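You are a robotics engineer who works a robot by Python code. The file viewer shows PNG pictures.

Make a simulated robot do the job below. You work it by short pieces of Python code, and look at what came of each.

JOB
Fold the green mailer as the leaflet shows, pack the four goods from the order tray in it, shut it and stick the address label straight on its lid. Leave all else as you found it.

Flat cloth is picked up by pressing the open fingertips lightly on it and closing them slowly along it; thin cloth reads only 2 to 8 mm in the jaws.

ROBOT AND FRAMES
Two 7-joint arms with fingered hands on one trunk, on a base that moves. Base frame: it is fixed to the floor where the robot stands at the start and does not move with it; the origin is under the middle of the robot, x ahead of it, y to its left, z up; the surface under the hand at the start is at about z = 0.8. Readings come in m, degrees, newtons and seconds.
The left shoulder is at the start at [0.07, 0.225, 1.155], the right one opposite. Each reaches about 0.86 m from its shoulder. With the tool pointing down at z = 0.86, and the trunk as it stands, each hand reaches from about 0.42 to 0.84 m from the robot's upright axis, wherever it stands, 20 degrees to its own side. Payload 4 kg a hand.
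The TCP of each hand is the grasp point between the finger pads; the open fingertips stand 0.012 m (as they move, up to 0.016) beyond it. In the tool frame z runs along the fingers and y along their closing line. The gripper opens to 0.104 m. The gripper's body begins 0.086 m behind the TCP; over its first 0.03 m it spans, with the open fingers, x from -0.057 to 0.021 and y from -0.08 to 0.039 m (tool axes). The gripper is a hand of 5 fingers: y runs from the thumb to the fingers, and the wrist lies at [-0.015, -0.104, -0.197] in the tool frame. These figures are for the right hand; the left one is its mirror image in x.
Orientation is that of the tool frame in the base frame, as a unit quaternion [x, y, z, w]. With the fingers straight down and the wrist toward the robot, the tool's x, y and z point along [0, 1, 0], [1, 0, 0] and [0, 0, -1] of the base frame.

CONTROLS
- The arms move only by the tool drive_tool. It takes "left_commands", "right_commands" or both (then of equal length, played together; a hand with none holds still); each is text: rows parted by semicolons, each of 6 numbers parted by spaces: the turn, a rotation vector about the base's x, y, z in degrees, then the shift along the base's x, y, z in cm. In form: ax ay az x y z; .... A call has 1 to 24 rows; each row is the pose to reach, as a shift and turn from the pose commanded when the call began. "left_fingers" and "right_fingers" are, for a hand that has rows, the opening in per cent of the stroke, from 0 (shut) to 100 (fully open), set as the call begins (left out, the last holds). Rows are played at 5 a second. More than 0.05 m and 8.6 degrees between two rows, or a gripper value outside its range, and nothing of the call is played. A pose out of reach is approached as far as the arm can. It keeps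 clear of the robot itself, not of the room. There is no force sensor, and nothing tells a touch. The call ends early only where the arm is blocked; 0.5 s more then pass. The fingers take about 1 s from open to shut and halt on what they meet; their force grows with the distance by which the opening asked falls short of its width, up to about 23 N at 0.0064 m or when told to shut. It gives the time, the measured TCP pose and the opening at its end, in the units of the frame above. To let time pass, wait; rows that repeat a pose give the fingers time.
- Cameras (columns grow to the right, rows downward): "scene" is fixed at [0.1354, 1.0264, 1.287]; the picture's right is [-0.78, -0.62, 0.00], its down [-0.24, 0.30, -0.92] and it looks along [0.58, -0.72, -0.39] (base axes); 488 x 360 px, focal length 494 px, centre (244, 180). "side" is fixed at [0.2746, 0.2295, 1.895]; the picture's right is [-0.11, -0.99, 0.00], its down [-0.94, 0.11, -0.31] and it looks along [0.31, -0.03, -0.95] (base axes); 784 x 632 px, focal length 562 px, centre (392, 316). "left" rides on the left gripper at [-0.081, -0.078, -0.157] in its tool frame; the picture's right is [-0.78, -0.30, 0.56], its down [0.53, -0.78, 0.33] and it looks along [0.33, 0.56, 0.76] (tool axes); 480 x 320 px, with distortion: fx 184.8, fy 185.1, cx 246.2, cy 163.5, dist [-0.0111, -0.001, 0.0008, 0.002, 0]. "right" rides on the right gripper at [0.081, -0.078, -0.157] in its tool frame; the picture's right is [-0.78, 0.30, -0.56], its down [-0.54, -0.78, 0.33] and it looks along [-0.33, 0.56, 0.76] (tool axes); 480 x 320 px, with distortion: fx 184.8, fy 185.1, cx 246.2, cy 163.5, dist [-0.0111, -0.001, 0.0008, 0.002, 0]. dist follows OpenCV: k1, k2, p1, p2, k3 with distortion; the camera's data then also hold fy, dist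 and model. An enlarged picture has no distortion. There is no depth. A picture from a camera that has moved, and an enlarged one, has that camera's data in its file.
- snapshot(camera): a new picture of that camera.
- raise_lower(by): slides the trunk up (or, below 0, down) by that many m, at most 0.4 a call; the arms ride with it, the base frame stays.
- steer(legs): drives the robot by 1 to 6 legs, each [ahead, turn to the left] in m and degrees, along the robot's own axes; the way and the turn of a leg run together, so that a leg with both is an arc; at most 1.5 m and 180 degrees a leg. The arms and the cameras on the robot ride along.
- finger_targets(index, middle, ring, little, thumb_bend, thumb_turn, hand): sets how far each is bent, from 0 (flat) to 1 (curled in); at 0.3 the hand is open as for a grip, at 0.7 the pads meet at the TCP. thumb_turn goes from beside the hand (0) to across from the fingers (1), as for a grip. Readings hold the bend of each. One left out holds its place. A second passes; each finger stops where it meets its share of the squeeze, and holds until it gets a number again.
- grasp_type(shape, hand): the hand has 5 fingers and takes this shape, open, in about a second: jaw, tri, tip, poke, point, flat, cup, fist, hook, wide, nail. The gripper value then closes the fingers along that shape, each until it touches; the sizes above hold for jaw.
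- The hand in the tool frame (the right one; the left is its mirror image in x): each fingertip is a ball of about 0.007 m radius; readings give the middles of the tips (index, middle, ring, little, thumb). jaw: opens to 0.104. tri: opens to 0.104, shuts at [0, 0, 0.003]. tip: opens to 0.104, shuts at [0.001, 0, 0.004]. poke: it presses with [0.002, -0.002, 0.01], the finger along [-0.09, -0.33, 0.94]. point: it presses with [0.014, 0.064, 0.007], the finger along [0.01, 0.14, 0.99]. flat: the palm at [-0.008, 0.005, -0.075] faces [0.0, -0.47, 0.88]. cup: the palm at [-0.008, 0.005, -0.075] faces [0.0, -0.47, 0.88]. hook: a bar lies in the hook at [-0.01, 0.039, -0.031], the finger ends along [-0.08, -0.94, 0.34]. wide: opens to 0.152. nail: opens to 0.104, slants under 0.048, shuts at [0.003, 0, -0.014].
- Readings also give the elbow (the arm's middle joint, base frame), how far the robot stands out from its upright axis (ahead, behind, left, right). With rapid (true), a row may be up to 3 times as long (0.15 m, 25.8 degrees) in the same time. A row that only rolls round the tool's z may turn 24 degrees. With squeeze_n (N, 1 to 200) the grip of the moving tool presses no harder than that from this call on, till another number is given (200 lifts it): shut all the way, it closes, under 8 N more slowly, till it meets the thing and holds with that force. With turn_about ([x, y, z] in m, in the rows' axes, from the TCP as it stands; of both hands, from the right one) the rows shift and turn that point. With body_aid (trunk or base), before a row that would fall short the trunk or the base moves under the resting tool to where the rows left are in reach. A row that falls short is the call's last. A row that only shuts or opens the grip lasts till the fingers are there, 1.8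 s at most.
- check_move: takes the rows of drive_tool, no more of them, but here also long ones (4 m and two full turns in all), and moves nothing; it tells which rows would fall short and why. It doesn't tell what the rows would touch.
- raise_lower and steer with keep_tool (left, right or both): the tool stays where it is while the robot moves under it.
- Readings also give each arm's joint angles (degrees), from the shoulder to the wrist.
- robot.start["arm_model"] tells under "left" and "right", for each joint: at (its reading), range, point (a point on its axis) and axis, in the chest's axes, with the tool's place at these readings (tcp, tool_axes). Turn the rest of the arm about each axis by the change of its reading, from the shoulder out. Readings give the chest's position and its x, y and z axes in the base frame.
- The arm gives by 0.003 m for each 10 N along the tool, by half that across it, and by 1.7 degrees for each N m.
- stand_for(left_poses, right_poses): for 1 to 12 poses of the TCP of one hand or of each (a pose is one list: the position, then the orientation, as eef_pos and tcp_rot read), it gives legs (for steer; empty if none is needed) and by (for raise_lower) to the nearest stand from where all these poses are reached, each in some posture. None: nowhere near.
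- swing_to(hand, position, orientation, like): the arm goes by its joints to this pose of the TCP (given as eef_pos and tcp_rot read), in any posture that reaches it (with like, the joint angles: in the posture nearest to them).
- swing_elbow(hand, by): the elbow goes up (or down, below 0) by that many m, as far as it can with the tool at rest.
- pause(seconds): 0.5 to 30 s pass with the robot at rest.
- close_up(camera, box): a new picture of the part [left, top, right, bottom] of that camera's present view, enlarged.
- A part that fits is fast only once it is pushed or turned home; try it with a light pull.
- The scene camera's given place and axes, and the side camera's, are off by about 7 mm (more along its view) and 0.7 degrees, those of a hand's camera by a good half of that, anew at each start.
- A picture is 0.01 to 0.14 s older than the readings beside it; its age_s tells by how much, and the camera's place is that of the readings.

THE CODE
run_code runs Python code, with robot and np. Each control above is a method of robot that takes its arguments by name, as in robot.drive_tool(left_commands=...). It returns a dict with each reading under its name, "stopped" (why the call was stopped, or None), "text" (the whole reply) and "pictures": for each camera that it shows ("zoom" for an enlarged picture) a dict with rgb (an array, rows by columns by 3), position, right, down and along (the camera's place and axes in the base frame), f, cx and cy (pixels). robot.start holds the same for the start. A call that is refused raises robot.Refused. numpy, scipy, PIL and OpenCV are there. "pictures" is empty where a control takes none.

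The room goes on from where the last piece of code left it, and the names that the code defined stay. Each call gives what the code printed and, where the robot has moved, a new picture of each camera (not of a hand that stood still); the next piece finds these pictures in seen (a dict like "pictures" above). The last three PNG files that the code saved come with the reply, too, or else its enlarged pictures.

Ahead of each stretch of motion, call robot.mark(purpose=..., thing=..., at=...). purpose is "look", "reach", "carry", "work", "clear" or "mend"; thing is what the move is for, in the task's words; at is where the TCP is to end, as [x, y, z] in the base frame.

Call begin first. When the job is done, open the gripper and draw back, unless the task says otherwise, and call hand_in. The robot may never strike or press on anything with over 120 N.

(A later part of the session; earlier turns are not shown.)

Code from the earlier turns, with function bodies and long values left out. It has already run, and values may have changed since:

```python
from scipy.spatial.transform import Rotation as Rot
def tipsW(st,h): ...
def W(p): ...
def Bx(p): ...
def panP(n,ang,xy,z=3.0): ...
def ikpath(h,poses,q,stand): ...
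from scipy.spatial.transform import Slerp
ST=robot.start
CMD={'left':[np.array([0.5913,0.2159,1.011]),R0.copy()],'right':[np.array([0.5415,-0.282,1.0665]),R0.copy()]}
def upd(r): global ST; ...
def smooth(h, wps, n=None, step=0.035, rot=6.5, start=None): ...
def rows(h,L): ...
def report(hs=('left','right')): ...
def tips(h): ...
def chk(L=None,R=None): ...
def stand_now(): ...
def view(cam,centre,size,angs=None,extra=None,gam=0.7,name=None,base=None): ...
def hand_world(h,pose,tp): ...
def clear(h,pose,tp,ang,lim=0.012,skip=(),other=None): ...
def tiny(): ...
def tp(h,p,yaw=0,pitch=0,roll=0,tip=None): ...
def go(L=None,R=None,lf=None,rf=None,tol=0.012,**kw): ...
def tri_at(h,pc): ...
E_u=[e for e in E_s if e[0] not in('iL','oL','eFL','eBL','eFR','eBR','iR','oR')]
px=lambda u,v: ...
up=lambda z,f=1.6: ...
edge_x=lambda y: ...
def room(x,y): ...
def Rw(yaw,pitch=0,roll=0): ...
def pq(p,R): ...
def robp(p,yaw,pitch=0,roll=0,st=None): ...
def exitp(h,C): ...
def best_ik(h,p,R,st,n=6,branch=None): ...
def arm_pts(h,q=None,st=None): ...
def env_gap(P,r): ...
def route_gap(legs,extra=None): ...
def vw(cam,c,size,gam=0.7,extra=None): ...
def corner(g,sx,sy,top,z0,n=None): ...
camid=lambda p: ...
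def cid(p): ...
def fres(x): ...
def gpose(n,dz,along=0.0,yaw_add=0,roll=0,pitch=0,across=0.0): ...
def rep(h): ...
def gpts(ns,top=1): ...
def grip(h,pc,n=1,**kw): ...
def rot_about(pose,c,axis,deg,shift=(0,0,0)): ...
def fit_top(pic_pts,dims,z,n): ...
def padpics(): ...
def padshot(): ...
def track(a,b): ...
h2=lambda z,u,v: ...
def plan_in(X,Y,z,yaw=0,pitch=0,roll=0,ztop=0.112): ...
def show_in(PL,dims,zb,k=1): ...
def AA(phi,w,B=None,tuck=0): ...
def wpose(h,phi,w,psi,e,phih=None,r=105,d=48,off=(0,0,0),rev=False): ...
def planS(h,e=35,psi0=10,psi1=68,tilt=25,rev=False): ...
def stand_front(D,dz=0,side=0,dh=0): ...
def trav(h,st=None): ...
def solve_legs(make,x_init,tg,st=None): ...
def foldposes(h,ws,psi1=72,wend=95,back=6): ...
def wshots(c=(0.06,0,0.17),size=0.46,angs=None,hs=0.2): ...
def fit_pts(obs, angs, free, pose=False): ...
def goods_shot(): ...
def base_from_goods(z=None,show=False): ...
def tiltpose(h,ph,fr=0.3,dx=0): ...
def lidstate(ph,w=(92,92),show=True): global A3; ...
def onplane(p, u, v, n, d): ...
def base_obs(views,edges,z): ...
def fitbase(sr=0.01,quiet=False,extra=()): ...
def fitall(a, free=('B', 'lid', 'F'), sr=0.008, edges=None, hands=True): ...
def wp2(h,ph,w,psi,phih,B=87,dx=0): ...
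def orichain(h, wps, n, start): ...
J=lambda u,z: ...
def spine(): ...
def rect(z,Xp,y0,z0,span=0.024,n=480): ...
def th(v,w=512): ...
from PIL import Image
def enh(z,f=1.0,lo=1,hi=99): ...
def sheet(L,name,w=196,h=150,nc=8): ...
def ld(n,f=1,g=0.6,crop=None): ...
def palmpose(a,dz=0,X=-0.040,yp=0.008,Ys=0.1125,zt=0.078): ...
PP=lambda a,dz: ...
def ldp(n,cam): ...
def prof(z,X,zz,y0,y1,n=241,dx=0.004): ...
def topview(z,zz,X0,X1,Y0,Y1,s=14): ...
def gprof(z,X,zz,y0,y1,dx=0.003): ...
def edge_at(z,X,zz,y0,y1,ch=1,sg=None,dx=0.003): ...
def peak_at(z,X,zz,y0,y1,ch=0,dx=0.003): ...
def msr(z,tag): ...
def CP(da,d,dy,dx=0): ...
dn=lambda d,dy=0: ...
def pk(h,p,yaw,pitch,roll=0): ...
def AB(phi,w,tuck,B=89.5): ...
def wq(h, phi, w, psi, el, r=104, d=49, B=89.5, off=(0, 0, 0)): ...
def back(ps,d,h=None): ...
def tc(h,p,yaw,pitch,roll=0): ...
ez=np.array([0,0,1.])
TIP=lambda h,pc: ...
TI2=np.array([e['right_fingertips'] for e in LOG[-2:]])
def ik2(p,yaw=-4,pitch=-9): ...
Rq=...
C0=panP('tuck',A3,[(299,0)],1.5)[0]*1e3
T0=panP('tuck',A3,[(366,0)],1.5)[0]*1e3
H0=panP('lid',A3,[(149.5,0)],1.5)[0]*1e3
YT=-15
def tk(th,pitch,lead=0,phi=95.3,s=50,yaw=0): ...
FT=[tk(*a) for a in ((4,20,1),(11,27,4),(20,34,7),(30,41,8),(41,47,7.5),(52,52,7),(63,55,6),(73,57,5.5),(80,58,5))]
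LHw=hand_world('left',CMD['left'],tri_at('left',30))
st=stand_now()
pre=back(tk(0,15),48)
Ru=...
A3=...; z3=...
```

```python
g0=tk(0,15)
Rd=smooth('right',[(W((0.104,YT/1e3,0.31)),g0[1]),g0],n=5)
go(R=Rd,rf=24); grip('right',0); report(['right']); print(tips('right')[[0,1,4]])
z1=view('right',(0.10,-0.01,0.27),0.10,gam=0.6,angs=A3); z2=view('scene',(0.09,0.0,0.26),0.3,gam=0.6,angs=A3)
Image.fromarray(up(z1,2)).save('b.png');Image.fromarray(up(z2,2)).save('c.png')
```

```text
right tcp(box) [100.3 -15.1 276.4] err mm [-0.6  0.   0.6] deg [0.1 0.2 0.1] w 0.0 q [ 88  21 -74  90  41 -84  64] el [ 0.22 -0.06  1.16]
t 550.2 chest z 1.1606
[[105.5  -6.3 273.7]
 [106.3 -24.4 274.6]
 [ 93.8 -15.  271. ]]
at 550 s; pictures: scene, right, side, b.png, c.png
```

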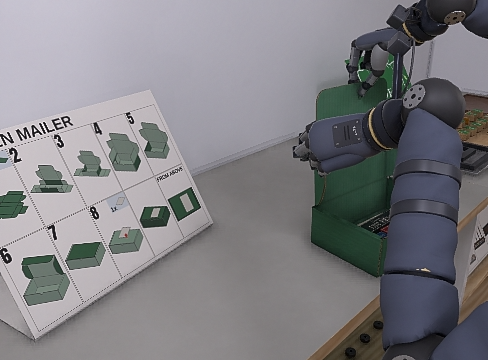

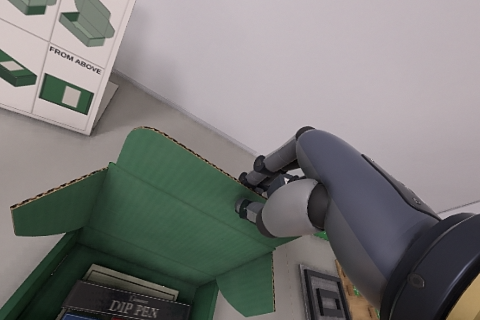

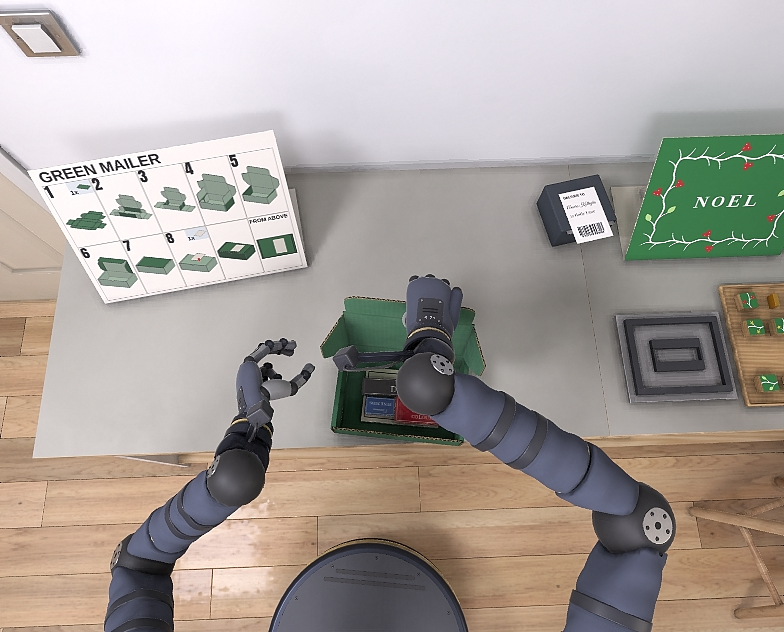

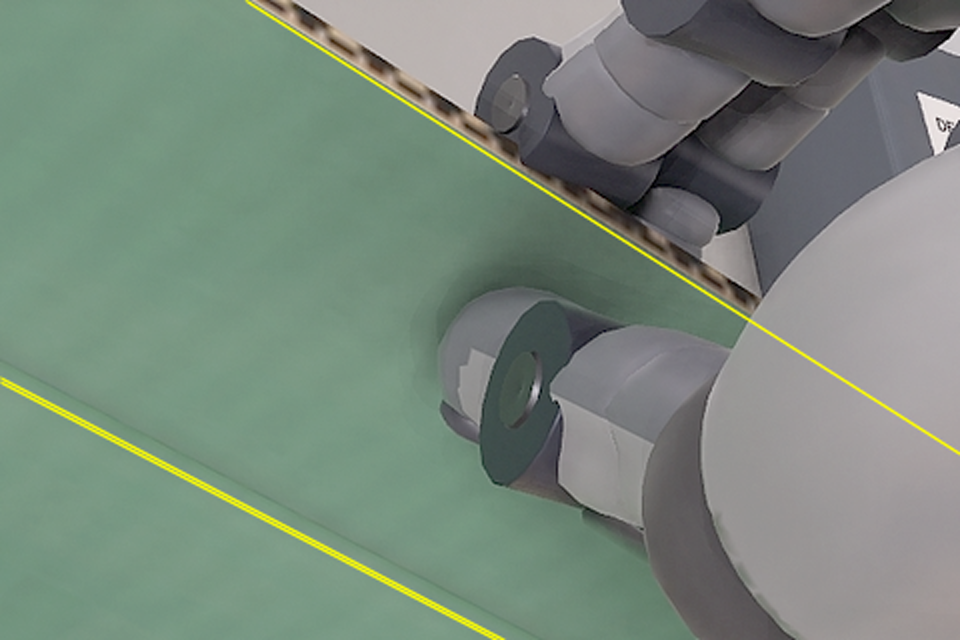

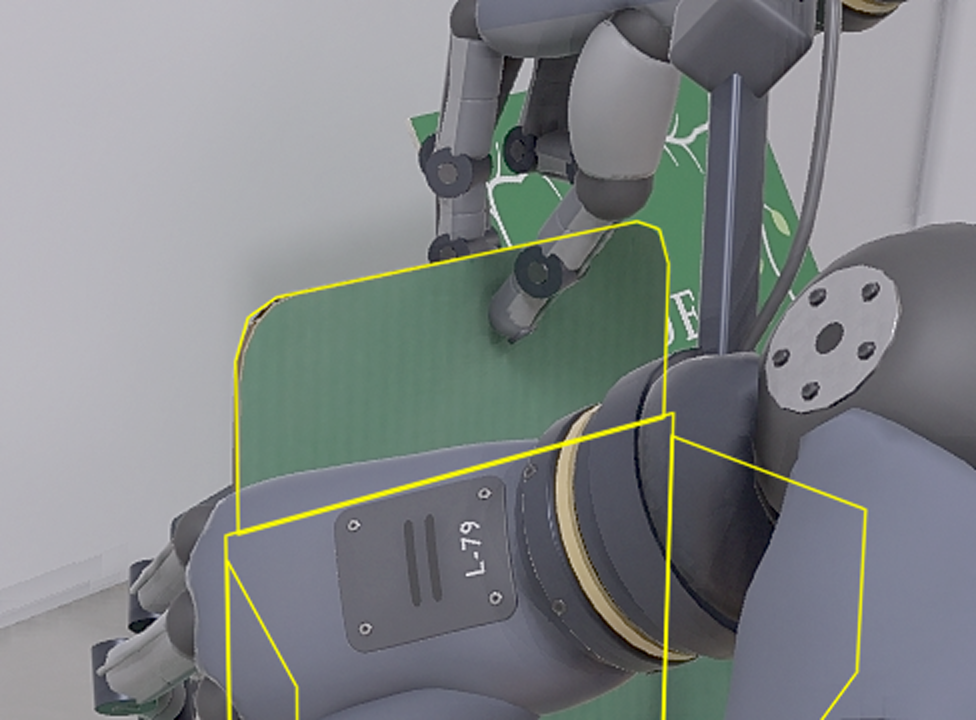

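```python
robot.mark(purpose='work',thing='tuck flap of the lid',at=tk(80,58,5)[0].round(3).tolist())
FT=[tk(*a) for a in ((4,20,1),(11,27,4),(20,34,7),(30,41,8),(41,47,7.5),(52,52,7),(63,55,6),(73,57,5.5),(80,58,5))]
go(R=FT[:4],tol=0.016); report(['right']); print(tips('right')[[0,1,4]])
At=dict(A3);At['tuck']=30
z1=view('left',(0.08,0.05,0.22),0.25,gam=0.6,angs=At); z2=view('scene',(0.07,0.0,0.17),0.45,gam=0.6,angs=At); z3=view('side',(0.02,0,0.1),0.36,gam=0.6,angs=At)
Image.fromarray(up(z1,2)).save('b.png');Image.fromarray(up(z2,2)).save('c.png');Image.fromarray(up(z3,1.2)).save('a.png')
```

```text
right tcp(box) [ 72.  -15.3 272.1] err mm [-2.5  0.3  9.3] deg [ 0.2 -0.6 -0.1] w 0.0 q [ 81  27 -82 110   6 -85  83] el [ 0.19 -0.09  1.12]
t 551.6 chest z 1.1639
[[ 77.4  -7.8 272.8]
 [ 78.2 -23.  274. ]
 [ 67.7 -15.1 266.3]]
at 552 s; pictures: scene, right, side, b.png, c.png, a.png
```

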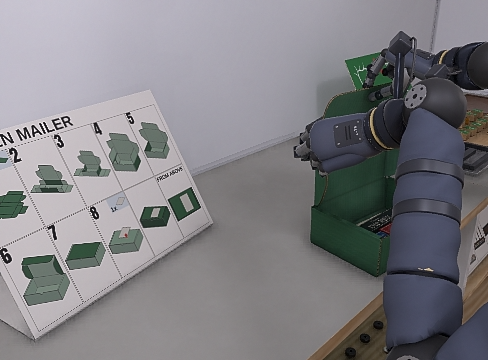

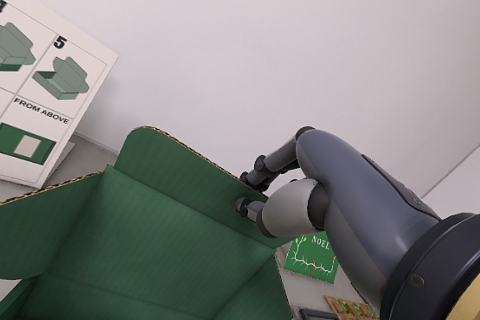

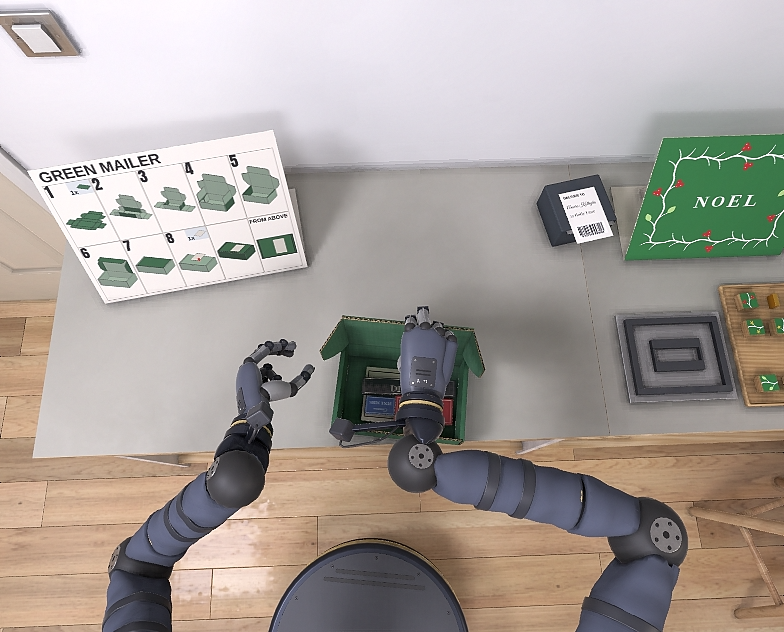

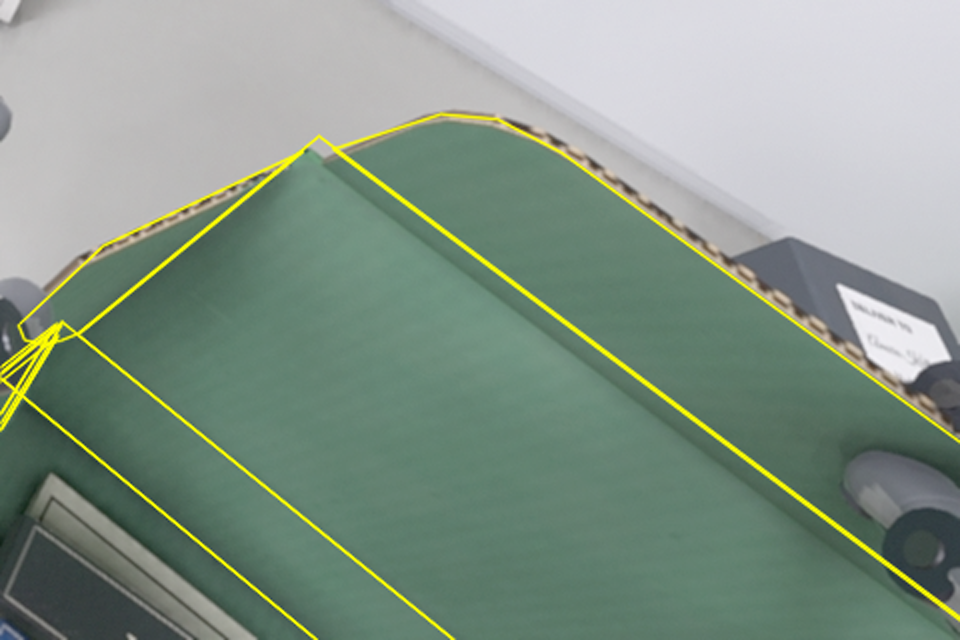

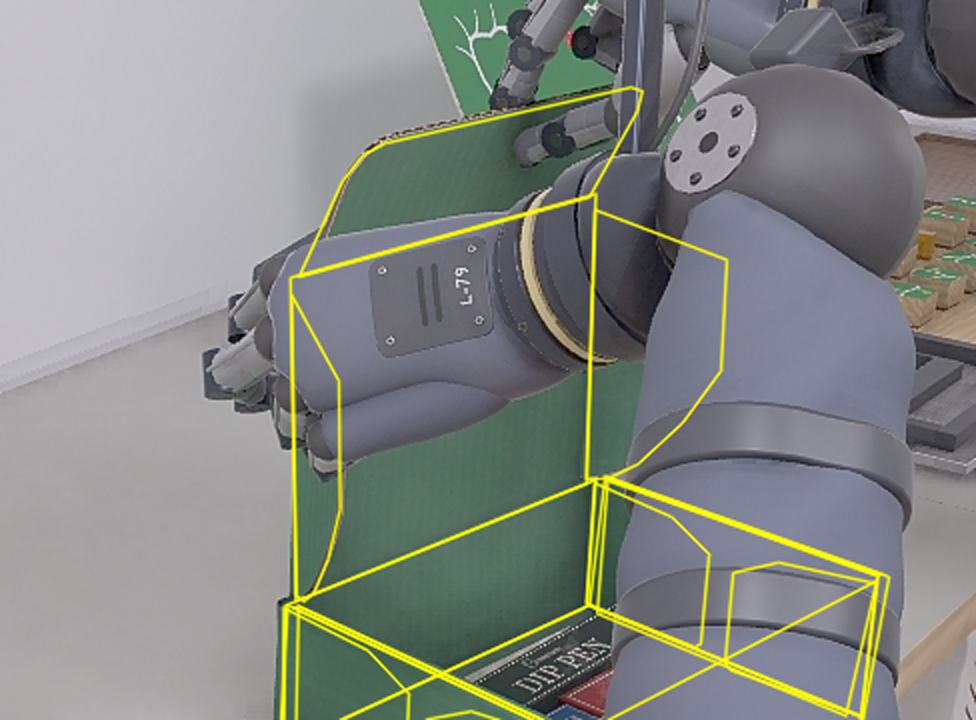

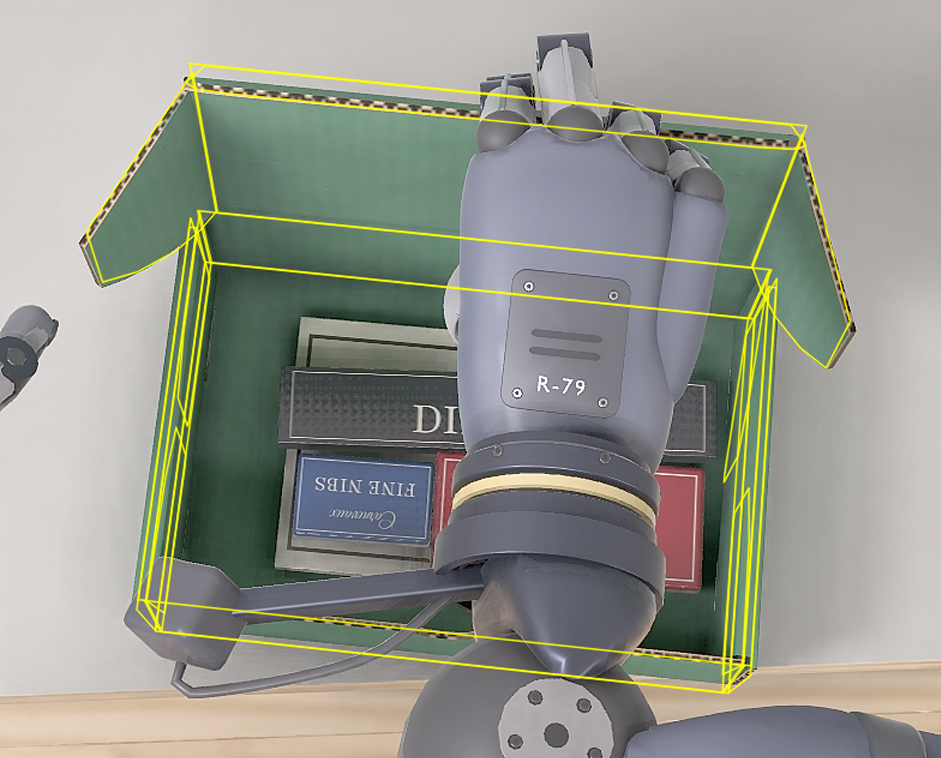

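```python
go(R=FT[4:],tol=0.016); report(['right']); print(tips('right')[[0,1,4]])
At=dict(A3);At['tuck']=80
z1=view('left',(0.08,0.05,0.22),0.25,gam=0.6,angs=At); z2=view('scene',(0.07,0.0,0.17),0.45,gam=0.6,angs=At); z3=view('side',(0.02,0,0.1),0.36,gam=0.6,angs=At)
Image.fromarray(up(z1,2)).save('b.png');Image.fromarray(up(z2,2)).save('c.png');Image.fromarray(up(z3,1.2)).save('a.png')
```

```text
right tcp(box) [ 46.  -15.3 242. ] err mm [-1.4 -0.   9. ] deg [ 0.2 -1.1 -0.1] w 0.0 q [ 74  28 -92 115 -23 -89  94] el [ 0.19 -0.09  1.08]
t 553.0 chest z 1.1609
[[ 50.9  -7.8 244.3]
 [ 51.7 -23.7 244.5]
 [ 45.5 -15.7 234.4]]
at 553 s; pictures: scene, right, side, b.png, c.png, a.png
```

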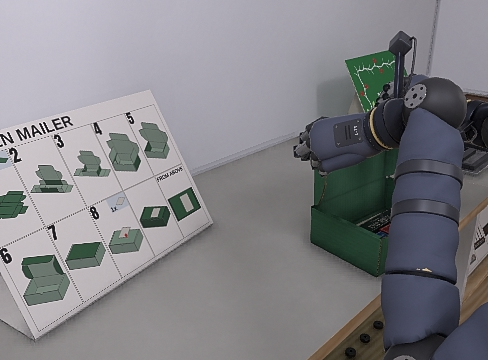

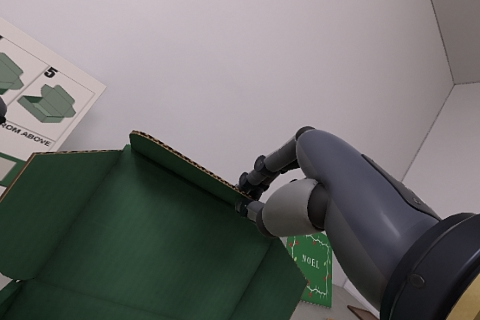

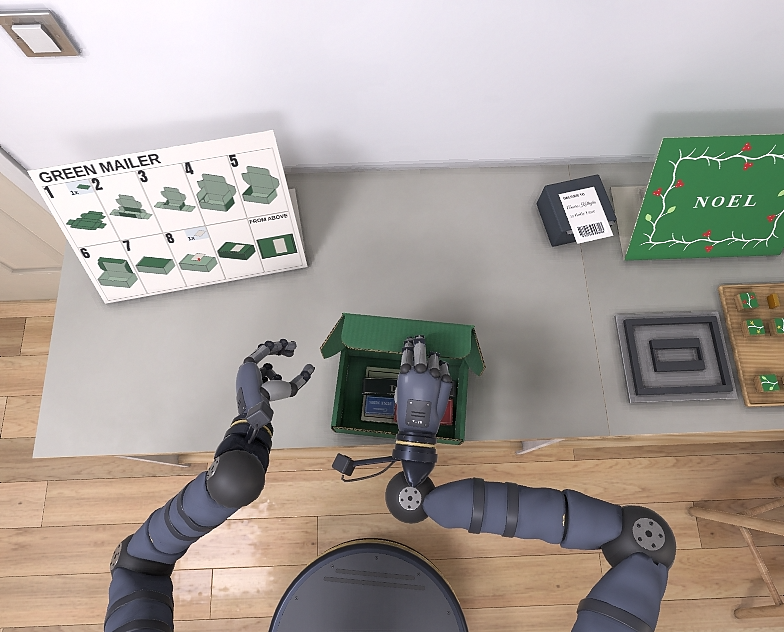

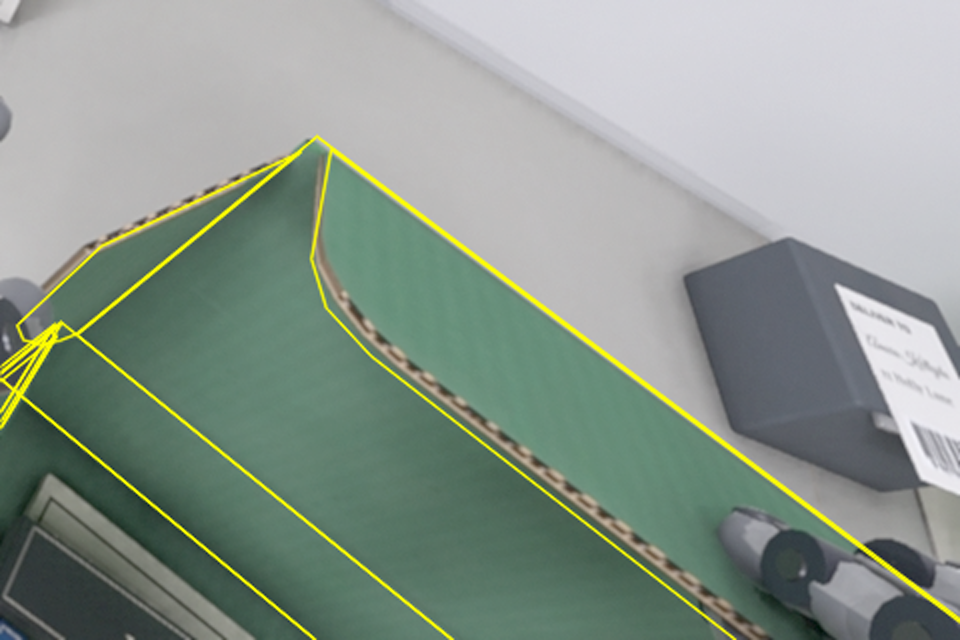

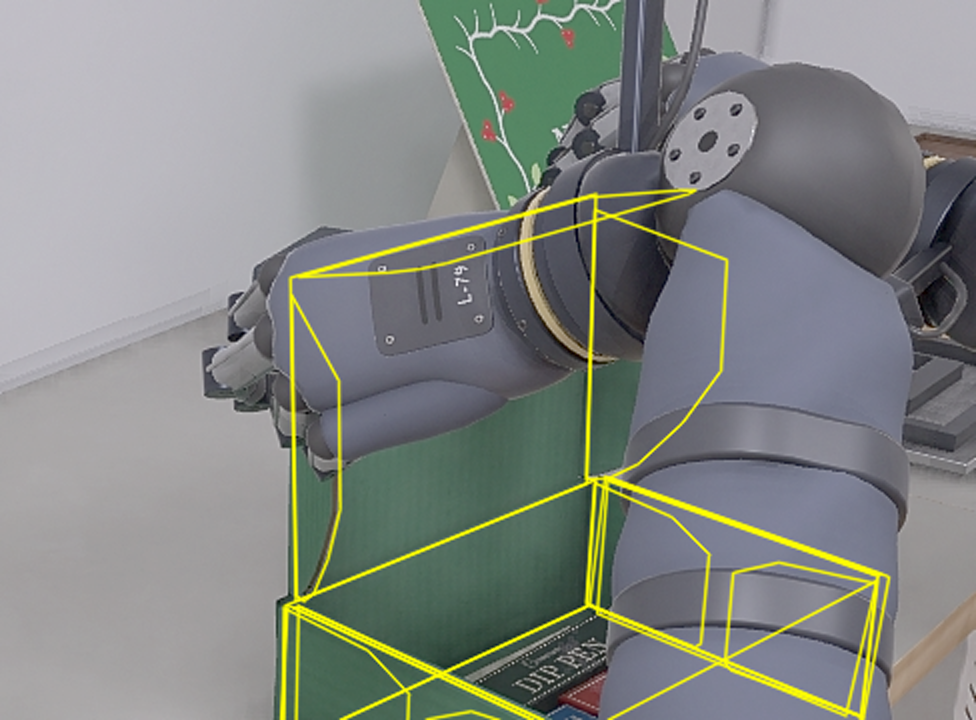

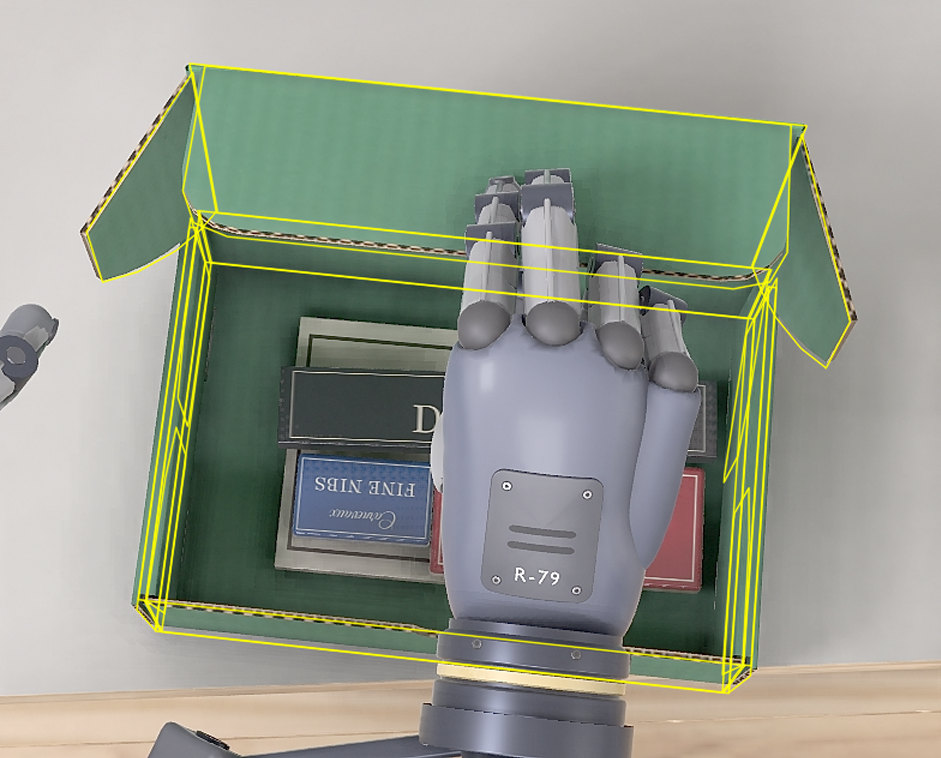

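```python
for phi,el,psi in ((42,22,68),(38,22,68),(60,28,70),(90,36,70)):
    ps=wq('right',phi,94,psi,el); print(phi,clear('right',ps,tri_at('right',2),AB(phi,94,61),skip=('wR','eFR','eBR'),lim=0.025))
go(R=[tk(87,61,5.5),tk(92,63,6)],tol=0.018); report(['right']); print(tips('right')[[0,1,4]])
At=dict(A3);At['tuck']=88
z1=view('left',(0.08,0.05,0.22),0.25,gam=0.6,angs=At)
Image.fromarray(up(z1,2)).save('b.png')
```

```text
42 tuck/thenar:8 sR/t1:12 oR/f3:13 oR/t3:14 sR/f3:14 sR/f2:14 sR/t3:15
38 tuck/thenar:3 sR/t1:5 iR/t1:8 oR/t1:8 sR/f2:8 oR/f2:9 oR/f3:9
60 tuck/thenar:23
90 
right tcp(box) [ 43.7 -15.4 230.6] err mm [-2.1  0.1  9.1] deg [ 0.2 -1.2  0.2] w 0.0 q [ 72  28 -96 113 -32 -90  98] el [ 0.18 -0.09  1.07]
t 553.9 chest z 1.1618
[[ 49.   -5.7 232.6]
 [ 49.3 -23.8 233.6]
 [ 43.  -15.  222.1]]
at 554 s; pictures: scene, right, side, b.png
```

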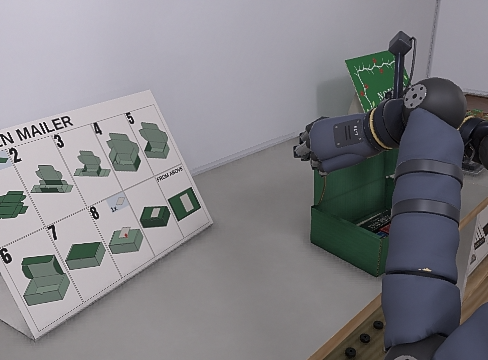

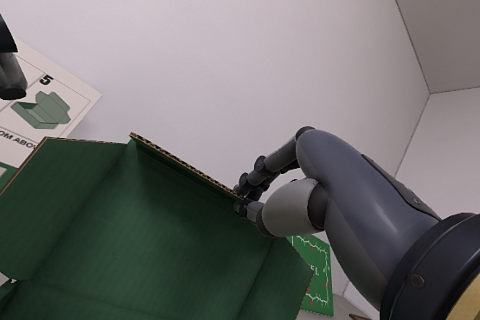

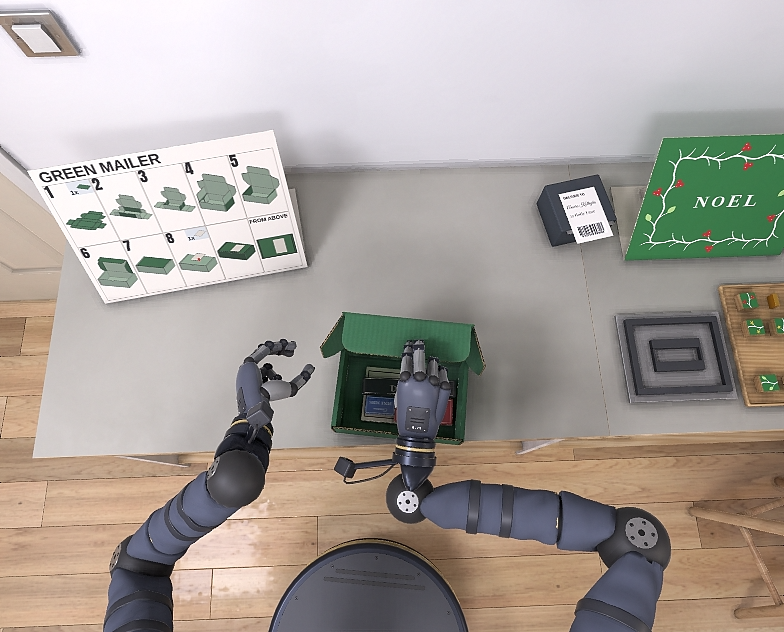

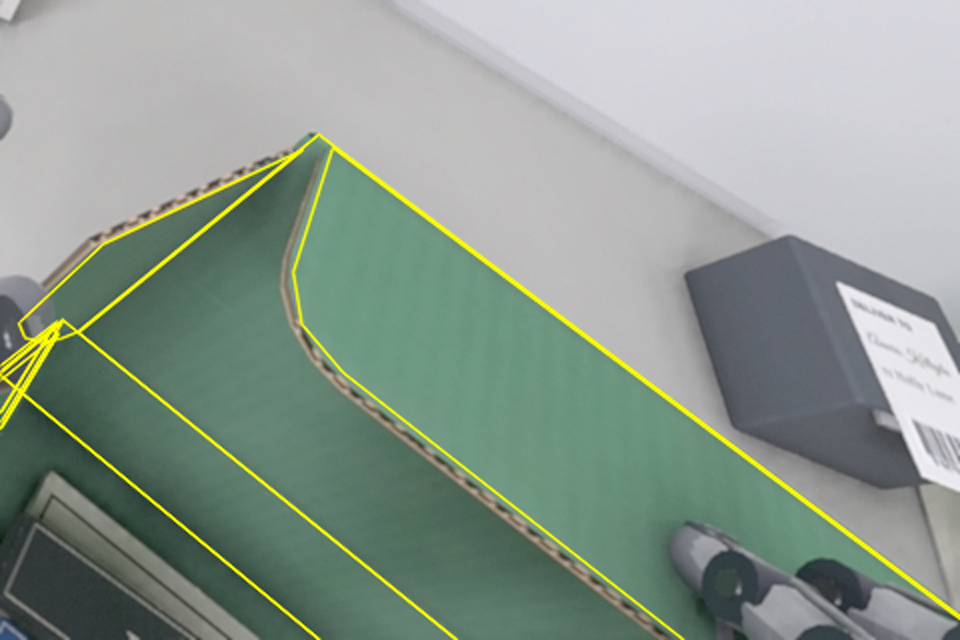

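```python
A3['tuck']=61
RR=CMD['right'][1]
Rr=[(W(np.array(p)/1e3),RR) for p in ((46,-15,228),(45,-15,235),(36,-16,246),(18,-19,259))]
WR0=back(wq('right',95.3,69.5,59,38,r=104,d=46,B=87),60)
Rm_=orichain('right',[(W((-0.025,-0.06,0.275)),Slerp([0,1],Rot.from_matrix([RR,WR0[1]]))(0.4).as_matrix()),(W((-0.03,-0.15,0.245)),Slerp([0,1],Rot.from_matrix([RR,WR0[1]]))(0.8).as_matrix()),WR0],13,Rr[-1])
for ps in Rr[1:]+Rm_[::2]: print((Bx(ps[0])*1e3).round(),clear('right',ps,tri_at('right',50),A3,other=LHw))
r=robot.check_move(right_commands=rows('right',Rr+Rm_))['text']; print(r[:80])
if r.startswith('every'):
    robot.mark(purpose='clear',thing='tuck flap of the lid',at=Rr[-1][0].round(3).tolist())
    go(R=Rr,rf=50)
    robot.mark(purpose='reach',thing='wings of the lid',at=WR0[0].round(3).tolist())
    go(R=Rm_,rf=30); report()
    A3=fitall(A3,free=('lid','F','wL','wR','tuck'),edges=E_u,hands=False)
    z3=view('side',(0.02,0,0.1),0.40,gam=0.6,angs=A3); z1=view('left',(0.06,0.08,0.2),0.25,gam=0.6,angs=A3); z2=view('right',(0.06,-0.08,0.2),0.25,gam=0.6,angs=A3)
    Image.fromarray(up(z3,1.4)).save('a.png');Image.fromarray(np.hstack([up(z1),up(z2)])).save('b.png')
```

```text
[ 45. -15. 235.] tuck/t0:5 tuck/t1:5 tuck/f0:8 tuck/f1:11 tuck/f2:12
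[ 36. -16. 246.] tuck/t1:9 tuck/t0:9
[ 18. -19. 259.] 
[ 10. -28. 262.] 
[ -4. -50. 263.] 
[-14. -78. 260.] 
[ -18. -108.  252.] 
[ -14. -132.  241.] 
[  -6. -147.  230.] 
[   7. -153.  220.] 
every row is in reach
right fingertips at the last pose, as now bent (base frame
left tcp(box) [ 10.9 167.6 220.8] err mm [-1.9  0.4  2. ] deg [-0.2 -0.3 -0.1] w 0.0327 q [ 35  25 -28 126   9 -92 107] el [0.22 0.64 0.92]
right tcp(box) [   6.2 -153.   220.5] err mm [-0.8  0.1  0.9] deg [ 0.2  0.2 -0.3] w 0.0294 q [ 52  45 -51 129  16 -97 136] el [ 0.08 -0.15  1.02]
t 558.3 chest z 1.1601
box [0.4562 0.1973 0.8005] -12.04 14 [26, 21, 40, 14, 5] med 0.14 {'lid': -1.8, 'F': 93.4, 'wL': 60.0, 'wR': 70.7, 'tuck': 57.2} phi 94.8
at 558 s; pictures: scene, right, side, a.png, b.png
```

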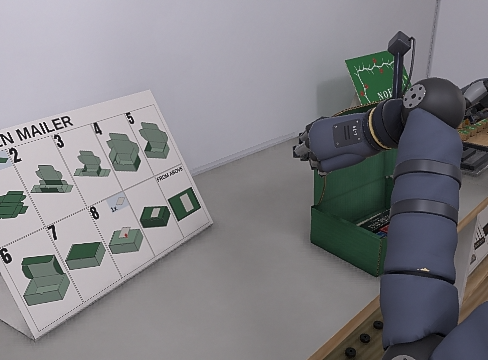

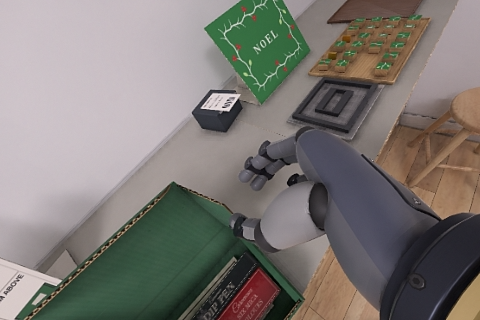

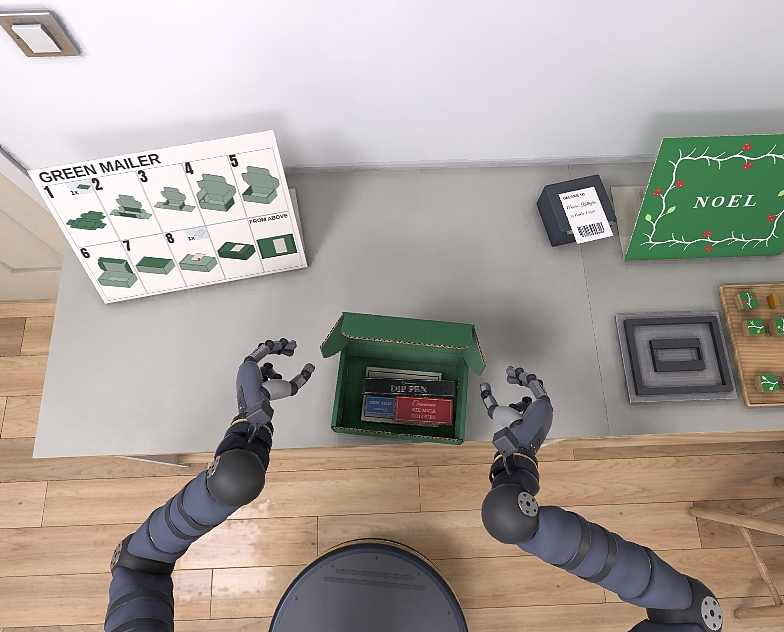

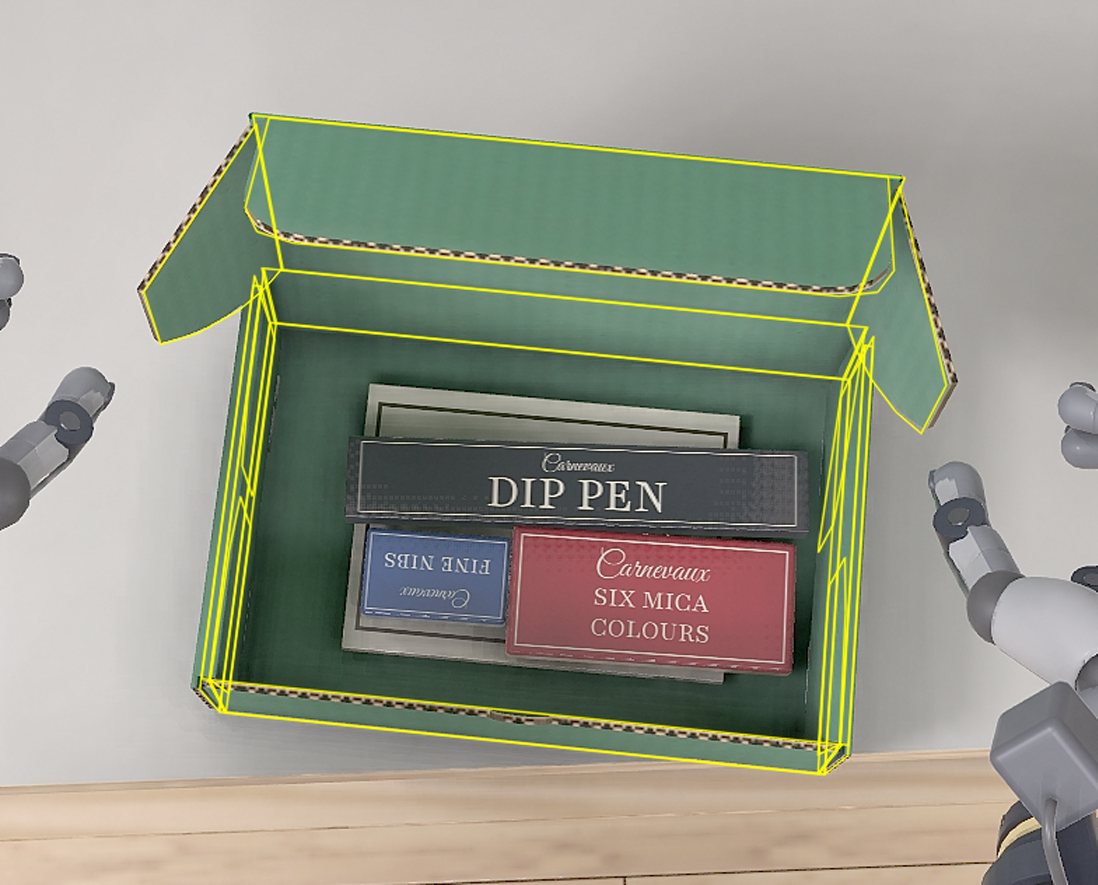

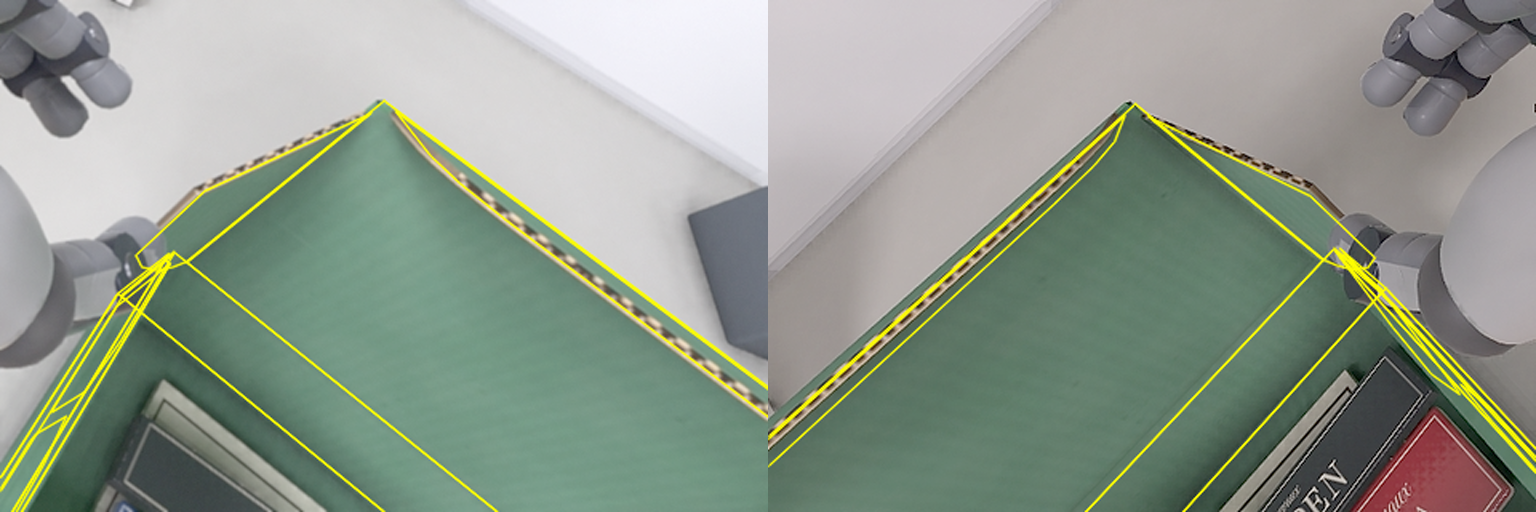

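```python
import inspect
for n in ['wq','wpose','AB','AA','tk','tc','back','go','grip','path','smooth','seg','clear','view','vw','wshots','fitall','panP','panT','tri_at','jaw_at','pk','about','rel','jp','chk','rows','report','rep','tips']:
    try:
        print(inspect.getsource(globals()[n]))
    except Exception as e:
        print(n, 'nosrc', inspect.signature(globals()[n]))
```

```text
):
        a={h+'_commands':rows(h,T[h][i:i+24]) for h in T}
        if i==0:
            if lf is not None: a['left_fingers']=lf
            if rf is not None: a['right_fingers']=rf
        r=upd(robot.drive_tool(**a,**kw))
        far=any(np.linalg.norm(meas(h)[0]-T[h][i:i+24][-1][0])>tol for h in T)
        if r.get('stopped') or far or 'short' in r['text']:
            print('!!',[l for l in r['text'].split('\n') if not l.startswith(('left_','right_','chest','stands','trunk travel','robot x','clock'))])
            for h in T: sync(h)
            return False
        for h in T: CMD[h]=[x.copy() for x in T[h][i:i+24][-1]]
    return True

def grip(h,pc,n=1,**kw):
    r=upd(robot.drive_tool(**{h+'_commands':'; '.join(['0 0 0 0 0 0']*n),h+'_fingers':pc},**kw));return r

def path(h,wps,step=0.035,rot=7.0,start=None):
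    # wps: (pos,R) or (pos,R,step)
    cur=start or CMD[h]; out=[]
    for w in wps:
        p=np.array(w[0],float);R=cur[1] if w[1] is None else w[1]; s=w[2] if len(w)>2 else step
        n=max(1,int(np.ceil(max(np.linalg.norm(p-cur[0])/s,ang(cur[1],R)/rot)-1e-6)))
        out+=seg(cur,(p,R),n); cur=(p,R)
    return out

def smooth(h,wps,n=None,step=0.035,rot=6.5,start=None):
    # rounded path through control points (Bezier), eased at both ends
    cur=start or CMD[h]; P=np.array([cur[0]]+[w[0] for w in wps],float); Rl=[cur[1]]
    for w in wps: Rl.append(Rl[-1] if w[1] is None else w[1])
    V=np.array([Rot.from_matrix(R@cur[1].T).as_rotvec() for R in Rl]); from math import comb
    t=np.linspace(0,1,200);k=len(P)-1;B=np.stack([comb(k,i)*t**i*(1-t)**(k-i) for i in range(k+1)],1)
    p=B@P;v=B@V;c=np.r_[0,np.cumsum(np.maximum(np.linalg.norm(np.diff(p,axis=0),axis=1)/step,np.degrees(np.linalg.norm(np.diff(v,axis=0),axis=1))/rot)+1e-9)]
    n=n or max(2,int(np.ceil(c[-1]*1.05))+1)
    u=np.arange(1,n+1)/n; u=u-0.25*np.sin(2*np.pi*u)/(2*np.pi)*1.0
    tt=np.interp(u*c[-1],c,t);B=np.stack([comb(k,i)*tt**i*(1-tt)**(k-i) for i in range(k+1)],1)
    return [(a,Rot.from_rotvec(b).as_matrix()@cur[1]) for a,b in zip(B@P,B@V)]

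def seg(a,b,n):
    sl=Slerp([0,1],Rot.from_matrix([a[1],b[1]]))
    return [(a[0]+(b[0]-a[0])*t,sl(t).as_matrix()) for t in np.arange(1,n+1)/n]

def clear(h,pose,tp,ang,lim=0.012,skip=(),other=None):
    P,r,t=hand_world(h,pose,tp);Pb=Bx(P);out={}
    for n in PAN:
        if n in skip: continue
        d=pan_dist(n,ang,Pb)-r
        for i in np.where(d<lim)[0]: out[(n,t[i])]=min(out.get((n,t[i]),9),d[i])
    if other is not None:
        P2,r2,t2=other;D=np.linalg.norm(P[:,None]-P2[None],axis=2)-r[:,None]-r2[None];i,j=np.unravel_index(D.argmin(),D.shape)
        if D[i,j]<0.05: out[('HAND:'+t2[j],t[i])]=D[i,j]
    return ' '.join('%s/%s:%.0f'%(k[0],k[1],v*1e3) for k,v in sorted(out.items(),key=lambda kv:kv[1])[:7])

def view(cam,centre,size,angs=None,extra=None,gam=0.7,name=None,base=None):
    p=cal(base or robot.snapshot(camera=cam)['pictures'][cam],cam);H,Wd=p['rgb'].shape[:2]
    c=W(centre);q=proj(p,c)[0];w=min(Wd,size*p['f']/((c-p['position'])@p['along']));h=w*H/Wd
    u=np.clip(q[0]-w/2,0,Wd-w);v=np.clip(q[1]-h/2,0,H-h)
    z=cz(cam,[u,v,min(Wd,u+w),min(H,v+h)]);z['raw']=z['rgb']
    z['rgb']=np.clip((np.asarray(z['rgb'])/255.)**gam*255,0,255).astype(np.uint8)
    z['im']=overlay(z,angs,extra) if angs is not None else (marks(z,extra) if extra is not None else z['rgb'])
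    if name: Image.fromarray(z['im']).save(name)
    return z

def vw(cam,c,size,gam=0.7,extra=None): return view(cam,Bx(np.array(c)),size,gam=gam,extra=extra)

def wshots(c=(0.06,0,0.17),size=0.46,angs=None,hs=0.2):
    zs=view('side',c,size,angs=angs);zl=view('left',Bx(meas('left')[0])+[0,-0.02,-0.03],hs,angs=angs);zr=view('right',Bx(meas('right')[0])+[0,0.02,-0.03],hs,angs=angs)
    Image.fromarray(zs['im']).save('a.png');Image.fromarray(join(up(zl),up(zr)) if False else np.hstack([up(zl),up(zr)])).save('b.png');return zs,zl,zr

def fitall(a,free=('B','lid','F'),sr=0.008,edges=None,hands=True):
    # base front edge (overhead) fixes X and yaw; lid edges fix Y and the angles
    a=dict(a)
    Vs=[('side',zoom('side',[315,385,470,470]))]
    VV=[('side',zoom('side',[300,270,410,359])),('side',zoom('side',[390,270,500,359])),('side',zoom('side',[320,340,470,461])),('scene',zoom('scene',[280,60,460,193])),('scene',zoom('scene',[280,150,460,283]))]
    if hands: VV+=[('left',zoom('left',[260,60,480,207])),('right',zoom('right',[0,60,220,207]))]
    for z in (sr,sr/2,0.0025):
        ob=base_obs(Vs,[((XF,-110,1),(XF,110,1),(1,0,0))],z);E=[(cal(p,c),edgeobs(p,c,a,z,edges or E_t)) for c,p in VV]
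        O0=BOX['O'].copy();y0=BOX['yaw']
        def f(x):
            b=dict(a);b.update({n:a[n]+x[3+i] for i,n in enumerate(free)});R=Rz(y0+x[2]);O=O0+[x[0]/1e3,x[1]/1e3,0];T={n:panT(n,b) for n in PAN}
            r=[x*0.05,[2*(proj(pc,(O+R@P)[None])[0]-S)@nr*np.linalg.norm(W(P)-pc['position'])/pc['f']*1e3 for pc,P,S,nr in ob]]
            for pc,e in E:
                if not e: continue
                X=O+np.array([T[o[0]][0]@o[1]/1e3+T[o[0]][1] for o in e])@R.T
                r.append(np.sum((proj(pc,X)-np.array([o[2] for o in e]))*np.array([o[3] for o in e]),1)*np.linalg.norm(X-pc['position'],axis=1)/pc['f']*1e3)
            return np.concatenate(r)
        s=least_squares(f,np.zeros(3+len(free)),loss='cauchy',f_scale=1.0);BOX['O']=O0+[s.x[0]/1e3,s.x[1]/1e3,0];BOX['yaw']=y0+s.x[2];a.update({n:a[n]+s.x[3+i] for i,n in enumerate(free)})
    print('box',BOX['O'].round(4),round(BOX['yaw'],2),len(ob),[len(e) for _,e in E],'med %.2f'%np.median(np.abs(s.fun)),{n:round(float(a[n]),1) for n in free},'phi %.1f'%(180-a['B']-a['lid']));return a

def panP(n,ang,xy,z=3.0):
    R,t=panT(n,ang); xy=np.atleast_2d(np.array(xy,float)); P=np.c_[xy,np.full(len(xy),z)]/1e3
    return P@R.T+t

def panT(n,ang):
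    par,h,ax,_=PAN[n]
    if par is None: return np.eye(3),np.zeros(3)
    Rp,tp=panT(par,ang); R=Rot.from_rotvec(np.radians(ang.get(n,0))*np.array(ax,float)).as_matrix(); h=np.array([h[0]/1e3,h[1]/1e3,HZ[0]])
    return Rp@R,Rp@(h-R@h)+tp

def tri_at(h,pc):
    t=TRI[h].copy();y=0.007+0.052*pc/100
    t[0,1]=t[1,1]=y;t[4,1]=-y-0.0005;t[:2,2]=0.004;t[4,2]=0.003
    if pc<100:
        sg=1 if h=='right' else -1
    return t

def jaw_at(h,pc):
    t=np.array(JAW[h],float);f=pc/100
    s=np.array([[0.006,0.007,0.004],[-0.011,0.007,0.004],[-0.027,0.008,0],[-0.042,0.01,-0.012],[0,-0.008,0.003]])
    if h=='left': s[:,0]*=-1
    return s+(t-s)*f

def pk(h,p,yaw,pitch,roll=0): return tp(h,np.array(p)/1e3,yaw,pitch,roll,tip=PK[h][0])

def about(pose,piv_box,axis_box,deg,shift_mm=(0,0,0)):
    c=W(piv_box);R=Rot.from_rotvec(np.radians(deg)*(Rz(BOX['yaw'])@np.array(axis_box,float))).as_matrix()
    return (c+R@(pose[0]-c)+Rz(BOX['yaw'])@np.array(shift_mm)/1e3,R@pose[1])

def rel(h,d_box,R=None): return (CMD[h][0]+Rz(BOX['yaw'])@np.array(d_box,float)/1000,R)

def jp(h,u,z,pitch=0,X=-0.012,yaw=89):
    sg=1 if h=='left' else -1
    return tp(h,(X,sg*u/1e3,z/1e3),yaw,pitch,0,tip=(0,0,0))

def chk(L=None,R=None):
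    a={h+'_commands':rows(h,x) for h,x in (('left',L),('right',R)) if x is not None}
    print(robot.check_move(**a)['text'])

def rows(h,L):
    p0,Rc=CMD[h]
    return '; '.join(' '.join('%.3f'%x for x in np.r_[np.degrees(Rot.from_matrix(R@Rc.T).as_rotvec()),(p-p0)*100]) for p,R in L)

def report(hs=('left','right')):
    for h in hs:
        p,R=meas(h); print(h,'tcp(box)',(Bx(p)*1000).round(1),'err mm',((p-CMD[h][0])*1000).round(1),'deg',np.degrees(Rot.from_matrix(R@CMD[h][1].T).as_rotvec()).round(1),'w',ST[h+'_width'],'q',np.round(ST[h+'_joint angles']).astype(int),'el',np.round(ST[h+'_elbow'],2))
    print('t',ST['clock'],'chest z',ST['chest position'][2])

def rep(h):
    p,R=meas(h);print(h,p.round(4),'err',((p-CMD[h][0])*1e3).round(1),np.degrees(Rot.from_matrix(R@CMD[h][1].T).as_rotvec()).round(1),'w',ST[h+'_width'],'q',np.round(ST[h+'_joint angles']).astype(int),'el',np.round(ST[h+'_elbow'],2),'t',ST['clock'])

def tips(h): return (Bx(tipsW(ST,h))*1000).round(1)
at 558 s; pictures: none, as the robot has not moved
```

```python
z=wshots(angs=A3)
Image.fromarray(up(view('scene',(0.03,0,0.12),0.6)['rgb'])).save('c.png')
report()
```

```text
Traceback (most recent call last):
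  File "code315", line 2, in <module>
    Image.fromarray(up(view('scene',(0.03,0,0.12),0.6)['rgb'])).save('c.png')
                    ~~^^^^^^^^^^^^^^^^^^^^^^^^^^^^^^^^^^^^^^^^
  File "code135", line 8, in <lambda>
    up=lambda z,f=1.6:cv2.resize(z['im'],None,fx=f,fy=f,interpolation=cv2.INTER_CUBIC)
                                 ~^^^^^^
IndexError: only integers, slices (`:`), ellipsis (`...`), numpy.newaxis (`None`) and integer or boolean arrays are valid indices
at 558 s; pictures: a.png, b.png
```

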